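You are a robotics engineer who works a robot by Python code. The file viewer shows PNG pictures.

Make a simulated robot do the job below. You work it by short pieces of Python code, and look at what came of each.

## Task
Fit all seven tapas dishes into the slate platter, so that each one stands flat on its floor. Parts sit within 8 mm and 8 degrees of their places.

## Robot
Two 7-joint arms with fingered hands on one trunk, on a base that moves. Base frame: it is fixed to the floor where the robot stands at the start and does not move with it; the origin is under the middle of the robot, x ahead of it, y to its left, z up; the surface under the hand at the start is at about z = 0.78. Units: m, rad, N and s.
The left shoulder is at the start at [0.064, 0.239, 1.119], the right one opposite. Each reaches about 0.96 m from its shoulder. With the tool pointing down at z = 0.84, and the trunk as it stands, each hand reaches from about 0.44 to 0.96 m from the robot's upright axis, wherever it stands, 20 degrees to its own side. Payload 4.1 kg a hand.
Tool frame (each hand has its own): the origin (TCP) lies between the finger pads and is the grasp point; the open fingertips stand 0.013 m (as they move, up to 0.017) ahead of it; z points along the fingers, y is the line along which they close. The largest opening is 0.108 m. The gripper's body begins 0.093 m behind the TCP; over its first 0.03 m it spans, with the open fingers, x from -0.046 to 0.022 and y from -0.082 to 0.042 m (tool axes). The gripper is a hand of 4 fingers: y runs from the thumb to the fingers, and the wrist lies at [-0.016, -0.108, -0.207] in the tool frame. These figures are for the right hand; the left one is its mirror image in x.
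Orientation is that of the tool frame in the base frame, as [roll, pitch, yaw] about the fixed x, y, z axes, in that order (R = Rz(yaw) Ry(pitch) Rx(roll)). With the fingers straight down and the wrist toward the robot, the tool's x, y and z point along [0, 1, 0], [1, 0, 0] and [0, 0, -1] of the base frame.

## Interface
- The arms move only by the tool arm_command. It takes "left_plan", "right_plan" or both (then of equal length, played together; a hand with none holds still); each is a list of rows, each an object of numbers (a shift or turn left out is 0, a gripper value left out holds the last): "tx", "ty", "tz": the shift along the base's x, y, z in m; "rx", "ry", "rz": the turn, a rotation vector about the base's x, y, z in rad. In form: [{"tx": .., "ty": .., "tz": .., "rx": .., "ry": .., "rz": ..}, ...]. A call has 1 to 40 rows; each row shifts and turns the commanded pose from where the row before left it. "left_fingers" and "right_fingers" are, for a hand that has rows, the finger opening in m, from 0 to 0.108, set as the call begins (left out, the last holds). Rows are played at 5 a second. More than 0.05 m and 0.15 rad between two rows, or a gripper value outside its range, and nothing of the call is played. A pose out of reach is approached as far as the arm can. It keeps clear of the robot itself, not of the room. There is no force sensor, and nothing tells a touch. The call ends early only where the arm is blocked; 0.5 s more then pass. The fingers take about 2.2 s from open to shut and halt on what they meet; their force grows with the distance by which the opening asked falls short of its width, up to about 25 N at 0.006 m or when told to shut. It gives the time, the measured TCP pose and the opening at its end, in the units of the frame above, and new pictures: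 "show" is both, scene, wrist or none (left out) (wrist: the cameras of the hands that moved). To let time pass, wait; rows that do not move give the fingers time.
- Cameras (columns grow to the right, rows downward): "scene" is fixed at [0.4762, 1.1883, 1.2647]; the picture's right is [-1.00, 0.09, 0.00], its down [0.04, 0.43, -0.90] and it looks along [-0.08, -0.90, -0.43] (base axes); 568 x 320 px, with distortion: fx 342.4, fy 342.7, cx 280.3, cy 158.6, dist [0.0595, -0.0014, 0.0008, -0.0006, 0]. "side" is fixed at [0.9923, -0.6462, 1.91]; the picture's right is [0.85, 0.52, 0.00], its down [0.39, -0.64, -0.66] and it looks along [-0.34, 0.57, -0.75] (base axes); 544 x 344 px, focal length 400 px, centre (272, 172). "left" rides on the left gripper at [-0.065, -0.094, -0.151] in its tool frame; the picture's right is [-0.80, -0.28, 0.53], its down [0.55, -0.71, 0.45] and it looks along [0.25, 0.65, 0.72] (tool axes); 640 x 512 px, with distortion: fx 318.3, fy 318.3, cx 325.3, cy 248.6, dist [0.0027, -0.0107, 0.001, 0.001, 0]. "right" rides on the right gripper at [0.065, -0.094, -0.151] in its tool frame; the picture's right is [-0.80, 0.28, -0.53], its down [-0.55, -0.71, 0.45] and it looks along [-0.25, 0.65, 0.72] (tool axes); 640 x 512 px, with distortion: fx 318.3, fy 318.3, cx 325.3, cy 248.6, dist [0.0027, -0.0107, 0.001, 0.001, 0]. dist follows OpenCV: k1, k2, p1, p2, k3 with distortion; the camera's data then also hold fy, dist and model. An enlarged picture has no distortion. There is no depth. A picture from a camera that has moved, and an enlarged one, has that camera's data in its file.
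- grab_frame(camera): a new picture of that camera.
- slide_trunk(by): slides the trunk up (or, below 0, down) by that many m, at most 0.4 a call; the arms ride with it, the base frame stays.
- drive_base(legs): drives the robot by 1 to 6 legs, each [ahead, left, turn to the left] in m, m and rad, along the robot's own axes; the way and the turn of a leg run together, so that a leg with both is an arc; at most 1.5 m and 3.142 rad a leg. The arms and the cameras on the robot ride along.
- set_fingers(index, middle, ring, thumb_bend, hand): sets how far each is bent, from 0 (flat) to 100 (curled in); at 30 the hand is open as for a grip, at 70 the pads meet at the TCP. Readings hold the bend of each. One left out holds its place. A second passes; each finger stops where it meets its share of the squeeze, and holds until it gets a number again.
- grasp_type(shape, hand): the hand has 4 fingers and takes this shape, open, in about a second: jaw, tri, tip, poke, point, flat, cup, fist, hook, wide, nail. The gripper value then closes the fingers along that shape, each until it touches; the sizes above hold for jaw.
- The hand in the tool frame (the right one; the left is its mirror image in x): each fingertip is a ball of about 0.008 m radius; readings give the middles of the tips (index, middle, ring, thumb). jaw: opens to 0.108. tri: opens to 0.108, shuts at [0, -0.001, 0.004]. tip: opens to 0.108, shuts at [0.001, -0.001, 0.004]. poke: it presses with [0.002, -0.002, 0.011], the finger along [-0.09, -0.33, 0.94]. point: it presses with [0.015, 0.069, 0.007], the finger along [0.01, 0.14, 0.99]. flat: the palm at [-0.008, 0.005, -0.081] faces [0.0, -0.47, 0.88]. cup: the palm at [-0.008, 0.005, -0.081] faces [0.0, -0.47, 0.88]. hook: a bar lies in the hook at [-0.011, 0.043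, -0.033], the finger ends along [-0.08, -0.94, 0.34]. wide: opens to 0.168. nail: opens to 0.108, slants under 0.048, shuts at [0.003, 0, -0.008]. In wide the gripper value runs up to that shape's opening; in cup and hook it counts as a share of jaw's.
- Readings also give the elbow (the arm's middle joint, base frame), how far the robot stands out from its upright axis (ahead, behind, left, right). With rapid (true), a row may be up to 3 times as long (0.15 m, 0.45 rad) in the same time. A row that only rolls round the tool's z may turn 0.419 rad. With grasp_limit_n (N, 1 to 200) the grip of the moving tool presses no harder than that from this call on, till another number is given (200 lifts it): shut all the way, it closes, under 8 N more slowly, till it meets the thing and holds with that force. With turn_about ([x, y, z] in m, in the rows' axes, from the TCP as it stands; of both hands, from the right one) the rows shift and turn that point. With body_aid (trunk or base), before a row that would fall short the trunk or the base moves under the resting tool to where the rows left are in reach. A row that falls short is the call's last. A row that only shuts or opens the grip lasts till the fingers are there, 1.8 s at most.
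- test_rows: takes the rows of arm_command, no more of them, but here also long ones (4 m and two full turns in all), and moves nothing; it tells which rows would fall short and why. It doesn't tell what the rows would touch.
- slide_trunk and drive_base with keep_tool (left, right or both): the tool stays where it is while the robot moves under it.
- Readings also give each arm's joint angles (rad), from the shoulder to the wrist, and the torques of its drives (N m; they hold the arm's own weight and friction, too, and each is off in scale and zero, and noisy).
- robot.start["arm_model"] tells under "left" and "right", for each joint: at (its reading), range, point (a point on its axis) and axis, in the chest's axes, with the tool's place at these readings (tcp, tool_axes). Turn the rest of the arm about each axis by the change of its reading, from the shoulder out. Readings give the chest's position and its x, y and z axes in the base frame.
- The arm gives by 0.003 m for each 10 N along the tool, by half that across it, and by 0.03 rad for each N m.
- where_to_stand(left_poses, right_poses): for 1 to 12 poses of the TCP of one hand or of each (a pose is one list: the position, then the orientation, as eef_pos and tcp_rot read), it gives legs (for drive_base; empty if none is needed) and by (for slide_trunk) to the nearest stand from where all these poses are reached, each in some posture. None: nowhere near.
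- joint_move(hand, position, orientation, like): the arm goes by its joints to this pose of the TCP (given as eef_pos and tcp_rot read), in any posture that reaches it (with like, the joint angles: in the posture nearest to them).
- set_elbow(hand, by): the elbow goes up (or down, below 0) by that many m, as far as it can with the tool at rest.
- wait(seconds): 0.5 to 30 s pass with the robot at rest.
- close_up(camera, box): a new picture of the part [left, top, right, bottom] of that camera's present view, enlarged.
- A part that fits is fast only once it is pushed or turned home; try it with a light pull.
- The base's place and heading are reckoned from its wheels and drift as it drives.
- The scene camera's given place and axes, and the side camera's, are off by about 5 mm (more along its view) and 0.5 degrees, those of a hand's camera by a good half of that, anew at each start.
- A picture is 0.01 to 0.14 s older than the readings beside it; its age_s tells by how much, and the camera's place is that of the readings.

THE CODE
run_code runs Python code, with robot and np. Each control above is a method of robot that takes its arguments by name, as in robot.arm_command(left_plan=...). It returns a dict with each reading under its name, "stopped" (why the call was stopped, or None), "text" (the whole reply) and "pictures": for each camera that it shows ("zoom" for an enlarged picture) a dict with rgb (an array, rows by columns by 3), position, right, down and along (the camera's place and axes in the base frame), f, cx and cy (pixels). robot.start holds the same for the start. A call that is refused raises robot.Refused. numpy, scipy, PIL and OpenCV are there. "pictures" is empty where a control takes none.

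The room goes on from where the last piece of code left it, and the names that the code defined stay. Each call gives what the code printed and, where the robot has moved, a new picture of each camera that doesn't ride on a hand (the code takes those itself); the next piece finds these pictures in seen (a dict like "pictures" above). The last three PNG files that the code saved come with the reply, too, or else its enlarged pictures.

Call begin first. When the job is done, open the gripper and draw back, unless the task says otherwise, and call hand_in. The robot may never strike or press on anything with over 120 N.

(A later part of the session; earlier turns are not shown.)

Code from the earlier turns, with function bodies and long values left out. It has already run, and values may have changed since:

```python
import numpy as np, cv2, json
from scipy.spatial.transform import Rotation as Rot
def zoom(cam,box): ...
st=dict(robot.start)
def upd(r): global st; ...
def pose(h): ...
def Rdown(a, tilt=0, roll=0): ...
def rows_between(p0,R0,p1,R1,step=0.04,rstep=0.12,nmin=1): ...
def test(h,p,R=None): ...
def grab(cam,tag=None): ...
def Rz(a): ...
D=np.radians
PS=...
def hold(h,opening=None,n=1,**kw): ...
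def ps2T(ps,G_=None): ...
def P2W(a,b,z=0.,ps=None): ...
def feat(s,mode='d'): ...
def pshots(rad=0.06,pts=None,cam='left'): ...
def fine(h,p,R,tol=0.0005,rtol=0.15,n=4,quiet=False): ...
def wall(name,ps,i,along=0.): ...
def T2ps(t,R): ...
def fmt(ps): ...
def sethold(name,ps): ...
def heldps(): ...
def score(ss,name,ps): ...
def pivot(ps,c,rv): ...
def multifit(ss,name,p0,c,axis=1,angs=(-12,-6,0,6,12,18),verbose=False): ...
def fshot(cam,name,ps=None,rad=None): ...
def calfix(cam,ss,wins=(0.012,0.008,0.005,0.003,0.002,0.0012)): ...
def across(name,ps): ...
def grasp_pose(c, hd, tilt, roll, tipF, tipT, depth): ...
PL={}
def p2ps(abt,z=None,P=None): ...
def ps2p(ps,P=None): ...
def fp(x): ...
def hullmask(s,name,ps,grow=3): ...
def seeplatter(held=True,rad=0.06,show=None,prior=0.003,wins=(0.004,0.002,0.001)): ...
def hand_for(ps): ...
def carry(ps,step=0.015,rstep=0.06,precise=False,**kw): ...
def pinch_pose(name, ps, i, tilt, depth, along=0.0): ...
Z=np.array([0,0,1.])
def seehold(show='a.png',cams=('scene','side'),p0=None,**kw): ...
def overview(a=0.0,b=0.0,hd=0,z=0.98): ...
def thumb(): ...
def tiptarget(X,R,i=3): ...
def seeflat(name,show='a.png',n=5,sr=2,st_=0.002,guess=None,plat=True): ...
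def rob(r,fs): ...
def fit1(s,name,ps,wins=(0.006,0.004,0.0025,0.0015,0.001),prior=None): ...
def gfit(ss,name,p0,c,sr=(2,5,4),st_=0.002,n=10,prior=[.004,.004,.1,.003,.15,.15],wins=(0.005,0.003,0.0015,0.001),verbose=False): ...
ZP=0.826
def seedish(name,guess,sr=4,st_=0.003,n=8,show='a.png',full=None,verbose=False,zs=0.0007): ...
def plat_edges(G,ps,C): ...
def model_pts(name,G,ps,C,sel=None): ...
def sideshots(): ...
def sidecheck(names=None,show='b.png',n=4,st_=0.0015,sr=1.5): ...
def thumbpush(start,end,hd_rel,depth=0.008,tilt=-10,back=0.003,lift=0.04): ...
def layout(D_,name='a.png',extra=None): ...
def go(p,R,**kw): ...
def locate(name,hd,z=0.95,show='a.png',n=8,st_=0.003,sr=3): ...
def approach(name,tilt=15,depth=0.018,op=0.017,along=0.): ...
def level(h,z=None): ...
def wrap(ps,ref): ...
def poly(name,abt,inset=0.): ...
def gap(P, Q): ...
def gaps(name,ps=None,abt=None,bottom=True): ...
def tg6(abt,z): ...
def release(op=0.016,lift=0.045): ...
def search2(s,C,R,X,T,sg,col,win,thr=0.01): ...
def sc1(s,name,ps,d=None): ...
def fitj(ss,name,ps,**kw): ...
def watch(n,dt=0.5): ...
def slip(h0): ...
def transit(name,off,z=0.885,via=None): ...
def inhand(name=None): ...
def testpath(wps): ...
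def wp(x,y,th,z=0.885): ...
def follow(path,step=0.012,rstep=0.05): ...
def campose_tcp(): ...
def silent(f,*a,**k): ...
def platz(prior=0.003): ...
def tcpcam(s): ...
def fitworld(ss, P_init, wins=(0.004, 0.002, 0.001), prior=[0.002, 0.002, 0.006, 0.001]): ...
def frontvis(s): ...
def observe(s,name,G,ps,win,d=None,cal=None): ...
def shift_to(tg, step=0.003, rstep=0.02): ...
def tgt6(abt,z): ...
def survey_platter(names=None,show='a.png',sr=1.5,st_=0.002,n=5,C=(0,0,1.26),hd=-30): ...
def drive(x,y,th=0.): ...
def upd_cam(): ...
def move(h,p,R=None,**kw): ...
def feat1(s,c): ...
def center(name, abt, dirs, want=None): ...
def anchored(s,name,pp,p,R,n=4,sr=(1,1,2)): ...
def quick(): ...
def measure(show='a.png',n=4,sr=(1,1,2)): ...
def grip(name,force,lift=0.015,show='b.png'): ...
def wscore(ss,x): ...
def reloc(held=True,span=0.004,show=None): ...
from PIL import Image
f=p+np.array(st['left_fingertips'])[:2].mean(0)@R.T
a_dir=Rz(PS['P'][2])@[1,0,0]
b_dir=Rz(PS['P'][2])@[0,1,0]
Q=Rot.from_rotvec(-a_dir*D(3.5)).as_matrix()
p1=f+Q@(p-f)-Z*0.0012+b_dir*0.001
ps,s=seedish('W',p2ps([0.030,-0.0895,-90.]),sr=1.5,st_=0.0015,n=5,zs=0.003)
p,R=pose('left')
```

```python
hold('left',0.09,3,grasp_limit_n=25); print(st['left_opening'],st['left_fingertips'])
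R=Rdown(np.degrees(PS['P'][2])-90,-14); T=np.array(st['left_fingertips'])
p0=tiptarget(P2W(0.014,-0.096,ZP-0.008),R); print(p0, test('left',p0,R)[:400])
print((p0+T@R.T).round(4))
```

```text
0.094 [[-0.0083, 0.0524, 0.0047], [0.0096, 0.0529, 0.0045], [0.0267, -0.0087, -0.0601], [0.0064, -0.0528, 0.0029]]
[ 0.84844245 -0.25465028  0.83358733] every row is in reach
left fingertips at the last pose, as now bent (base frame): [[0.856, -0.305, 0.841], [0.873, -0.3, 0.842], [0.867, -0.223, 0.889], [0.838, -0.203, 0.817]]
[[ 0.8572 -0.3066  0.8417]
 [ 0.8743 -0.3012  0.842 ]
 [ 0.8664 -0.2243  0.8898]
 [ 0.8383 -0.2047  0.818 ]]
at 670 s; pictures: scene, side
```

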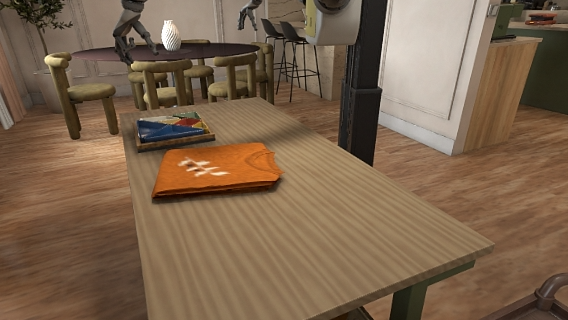

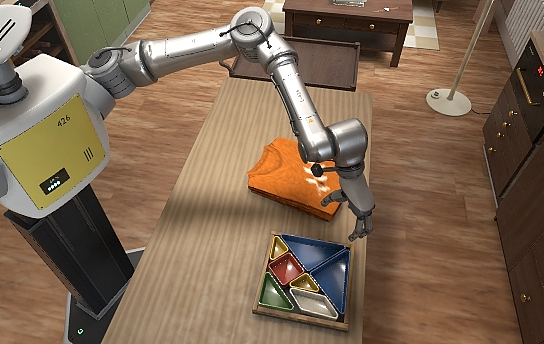

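```python
PS['P']=np.array([0.7929,-0.1177,D(18.67)])
p0=tiptarget(P2W(0.018,-0.093,ZP-0.008),R); go(p0+Z*0.06,R)
thumbpush((0.018,-0.093),(0.0070,-0.1055),-90,tilt=-14)
s=grab('left'); Image.fromarray(s['rgb']).save('a.png')
ps,s=seedish('W',p2ps([0.030,-0.090,-91.]),sr=2,st_=0.0015,n=5,show='b.png')
```

```text
left at [ 0.8492 -0.2507  0.8924] err mm [-0.7 -0.7 -1.2] rot [-0.07 -0.07  0.08]
thumb ends at a 5.0 b -104.9 th 0.00 depth 5.8 tcp short -0.3
W 0.8493 -0.1944 th -72.76 z 0.8264 score [40.] in platter: a 28.9 b -90.8 th -91.43
at 680 s; pictures: scene, side, a.png, b.png
```

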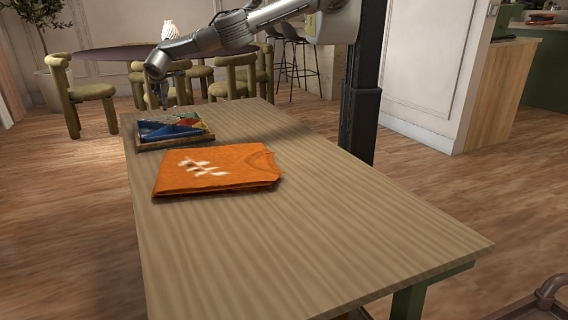

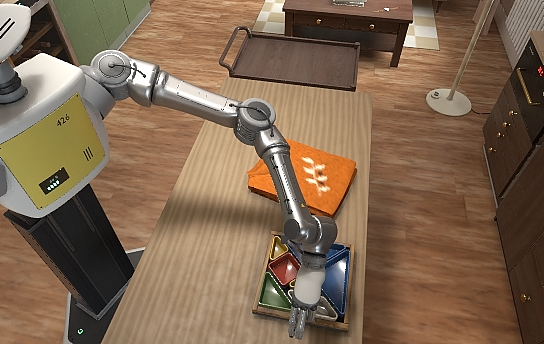

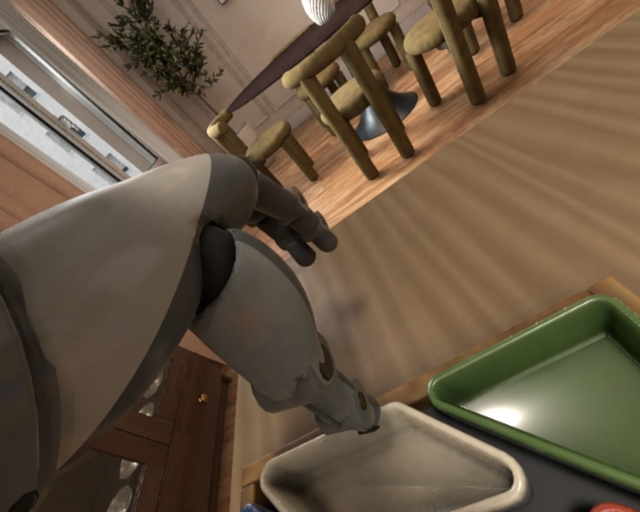

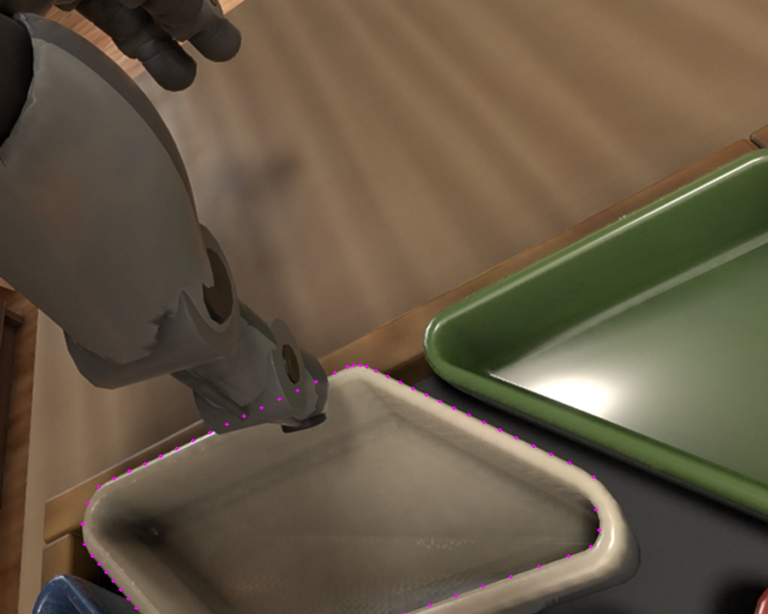

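```python
PL['W']=ps2p(ps)
thumbpush((0.0,-0.036),(0.0,-0.0452),-90,tilt=-12)
p,R=pose('left'); move('left',p+Z*0.06,R,step=0.02)
s=survey_platter(sr=2)
```

```text
thumb ends at a 0.8 b -45.8 th 0.00 depth 9.1 tcp short -0.6
left at [ 0.8155 -0.2061  0.9323] err mm [-1.1  2.2  1.5] rot [-0.03 -0.04  0.06]
platter 0.7955 -0.1182 th 18.68 change mm [ 2.6 -0.5] 152 0.13 7
B1 0.8737 -0.0921 th 18.73 z 0.8265 score [57.] in platter: a 82.4 b -0.3 th 0.05
B2 0.7725 -0.0418 th 108.06 z 0.8266 score [64.] in platter: a 2.7 b 79.8 th 89.38
G 0.7434 -0.2237 th 63.60 z 0.8258 score [43.] in platter: a -83.1 b -83.2 th 44.92
Y2 0.6797 -0.0896 th -159.82 z 0.8260 score [49.] in platter: a -100.5 b 64.2 th -178.49
S 0.7361 -0.1364 th -26.15 z 0.8272 score [92.] in platter: a -62.1 b 1.8 th -44.83
Y1 0.8073 -0.1584 th -71.61 z 0.8264 score [71.] in platter: a -1.7 b -41.9 th -90.29
W 0.8519 -0.1960 th -72.62 z 0.8262 score [77.] in platter: a 28.5 b -91.7 th -91.30
B1 off its place: mm [ 1.8 -0.3] deg 0.05  gaps mm {'far': -0.2, 'left': 18.3, 'right': 17.8, 'B2': 1.4, 'S': 16.6, 'Y1': 6.4, 'W': 6.5} 
B2 off its place: mm [ 2.7 -0.9] deg -0.62  gaps mm {'far': 15.1, 'left': 1.5, 'B1': 1.4, 'Y2': 1.7, 'S': 3.9, 'Y1': 13.8} 
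G off its place: mm [-2.5 -2.6] deg -0.08  gaps mm {'near': -0.9, 'right': -1.0, 'S': 6.7, 'W': 5.5} 
Y2 off its place: mm [0.3 3.8] deg 1.51  gaps mm {'near': 0.9, 'left': 14.0, 'B2': 1.7, 'S': 2.4} 
S off its place: mm [-1.6  1.8] deg 0.17  gaps mm {'near': 4.9, 'B1': 16.6, 'B2': 3.9, 'G': 6.7, 'Y2': 2.4, 'Y1': 5.2} 
Y1 off its place: mm [-1.7 -1.6] deg -0.29  gaps mm {'B1': 6.4, 'B2': 13.8, 'S': 5.2, 'W': 1.1} 
W off its place: mm [-1.8 -1. ] deg -1.3  gaps mm {'right': -0.8, 'B1': 6.5, 'G': 5.5, 'Y1': 1.1}
at 691 s; pictures: scene, side, a.png
```

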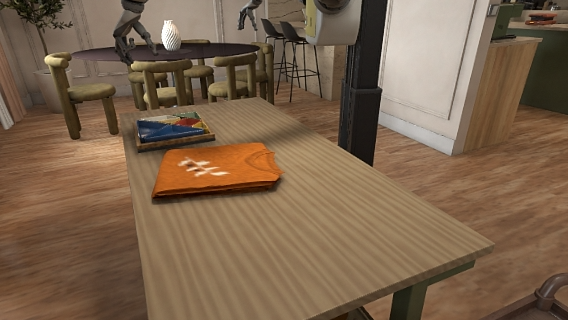

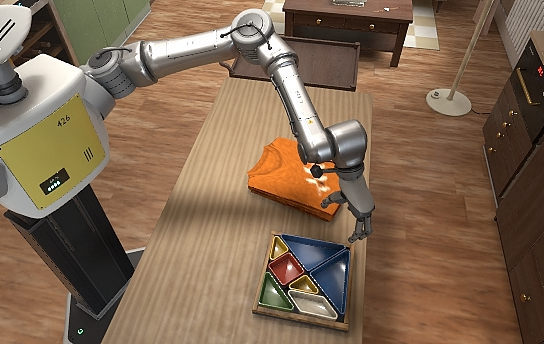

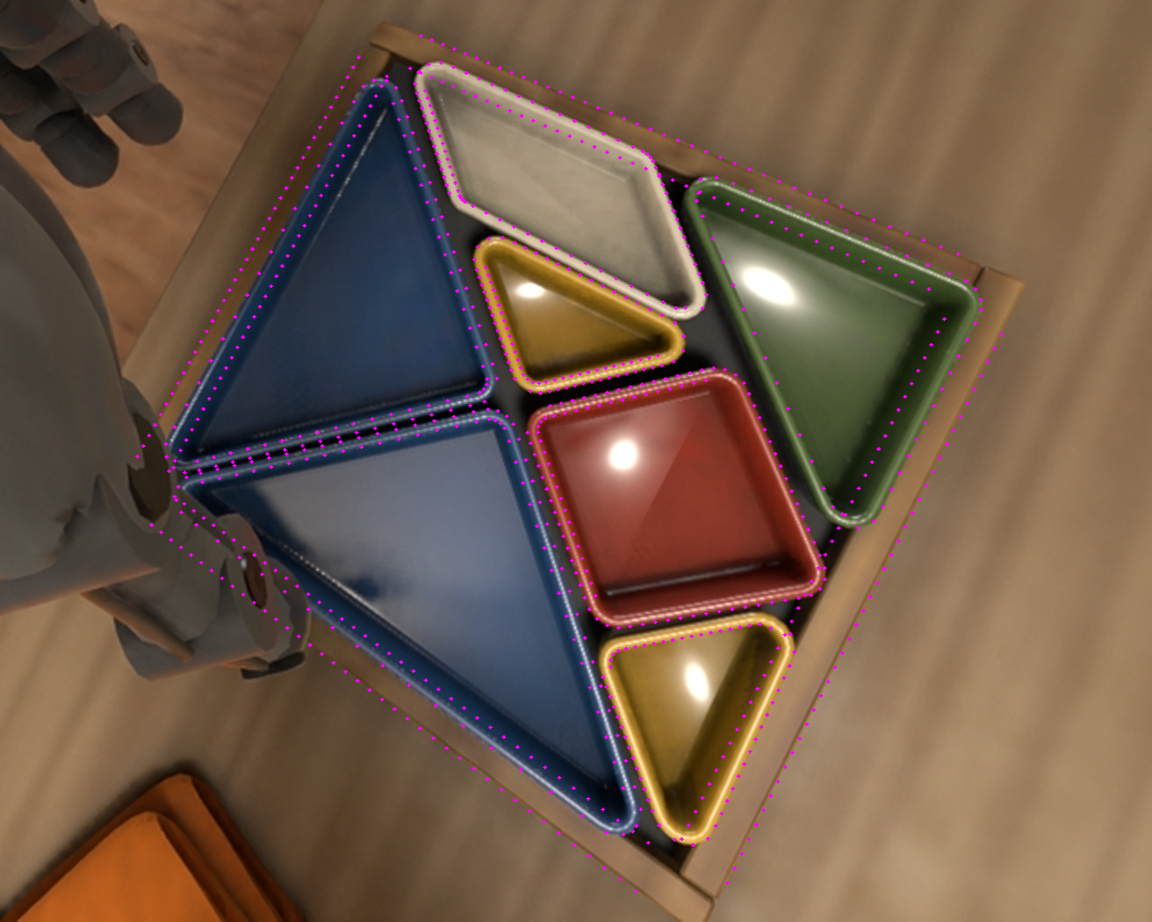

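```python
hold('left',0.108,1)
p,R=pose('left'); print(p)
go(np.array([0.62,0.02,1.09]),R)
z=zoom('side',[240,222,365,340]); Image.fromarray(z['rgb']).resize((z['rgb'].shape[1]*2,z['rgb'].shape[0]*2),Image.LANCZOS).save('a.png')
z=zoom('scene',[125,103,225,160]); Image.fromarray(z['rgb']).resize((z['rgb'].shape[1]*2,z['rgb'].shape[0]*2),Image.LANCZOS).save('b.png')
s=grab('left'); Image.fromarray(s['rgb']).save('c.png')
```

```text
[ 0.8466 -0.0795  1.0792]
left at [0.6195 0.0196 1.0915] err mm [-0.5 -0.4  1.5] rot [-0.   -0.19 -0.03]
at 695 s; pictures: scene, side, a.png, b.png, c.png
```

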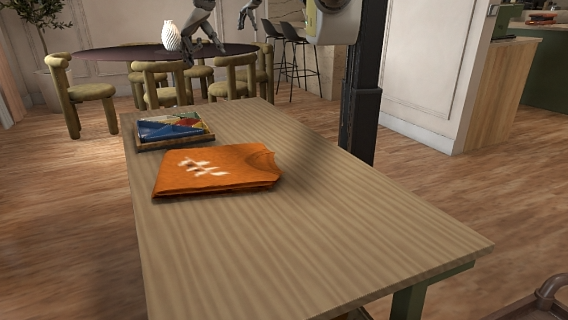

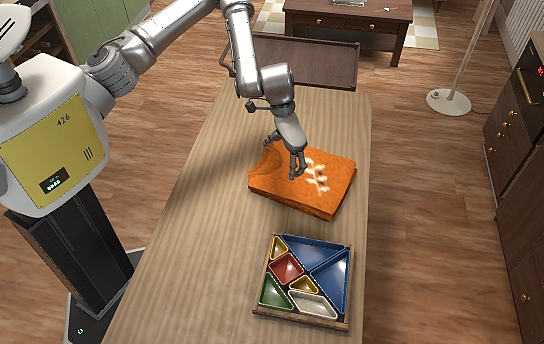

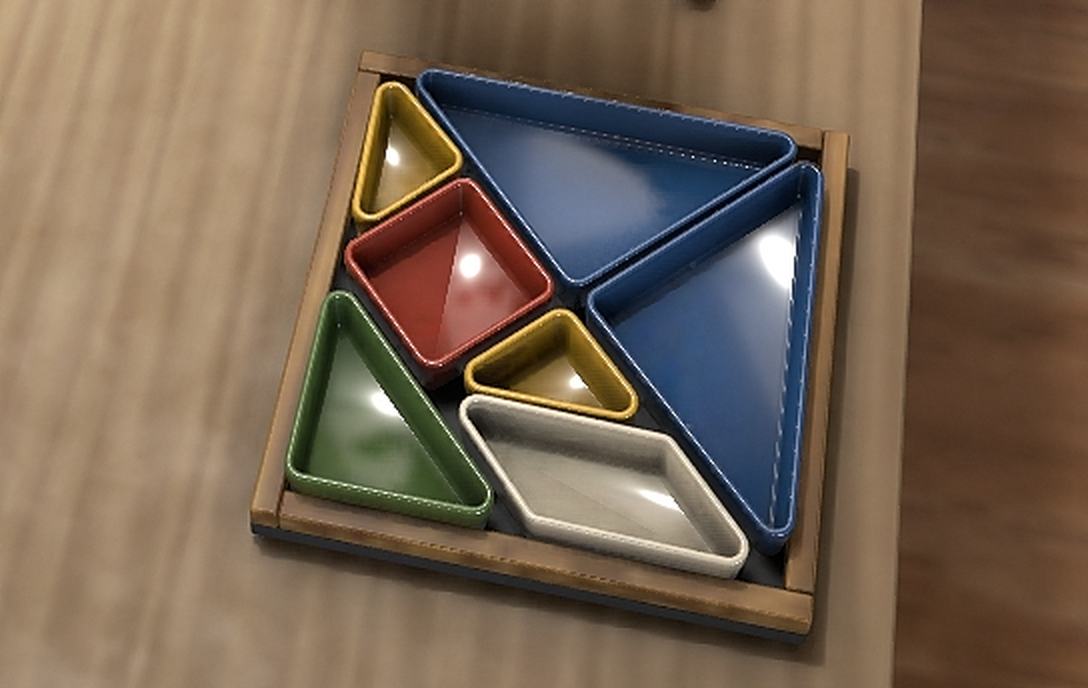

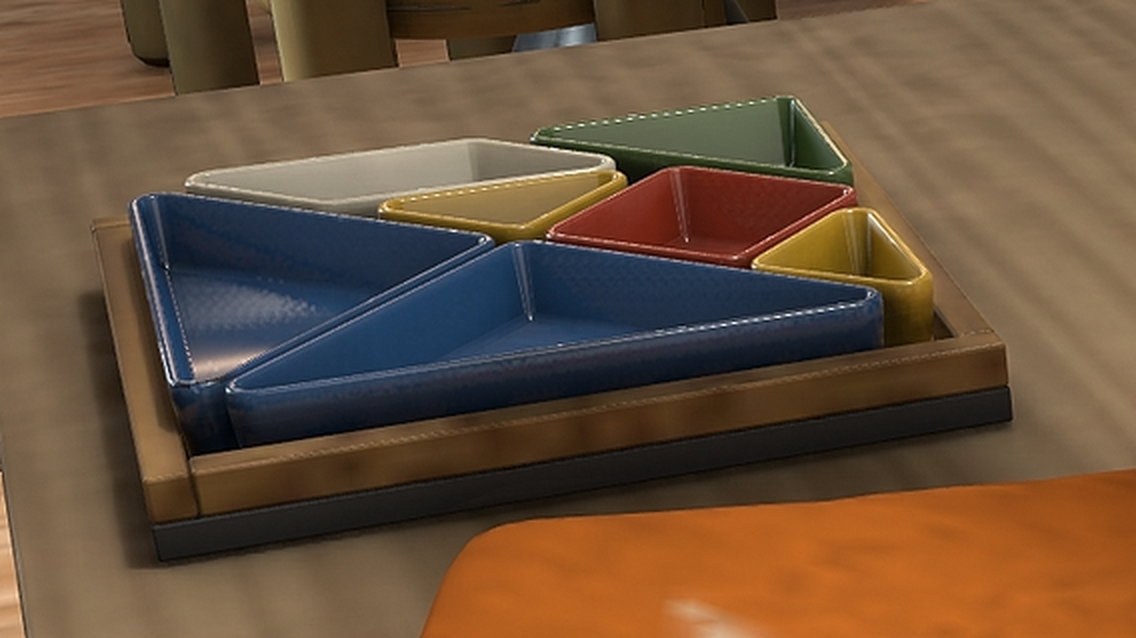

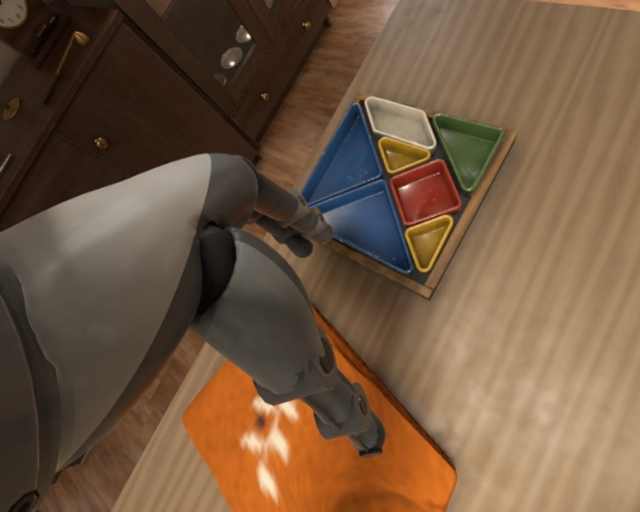

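Request:
hand_in()

```text
Handed in.
```

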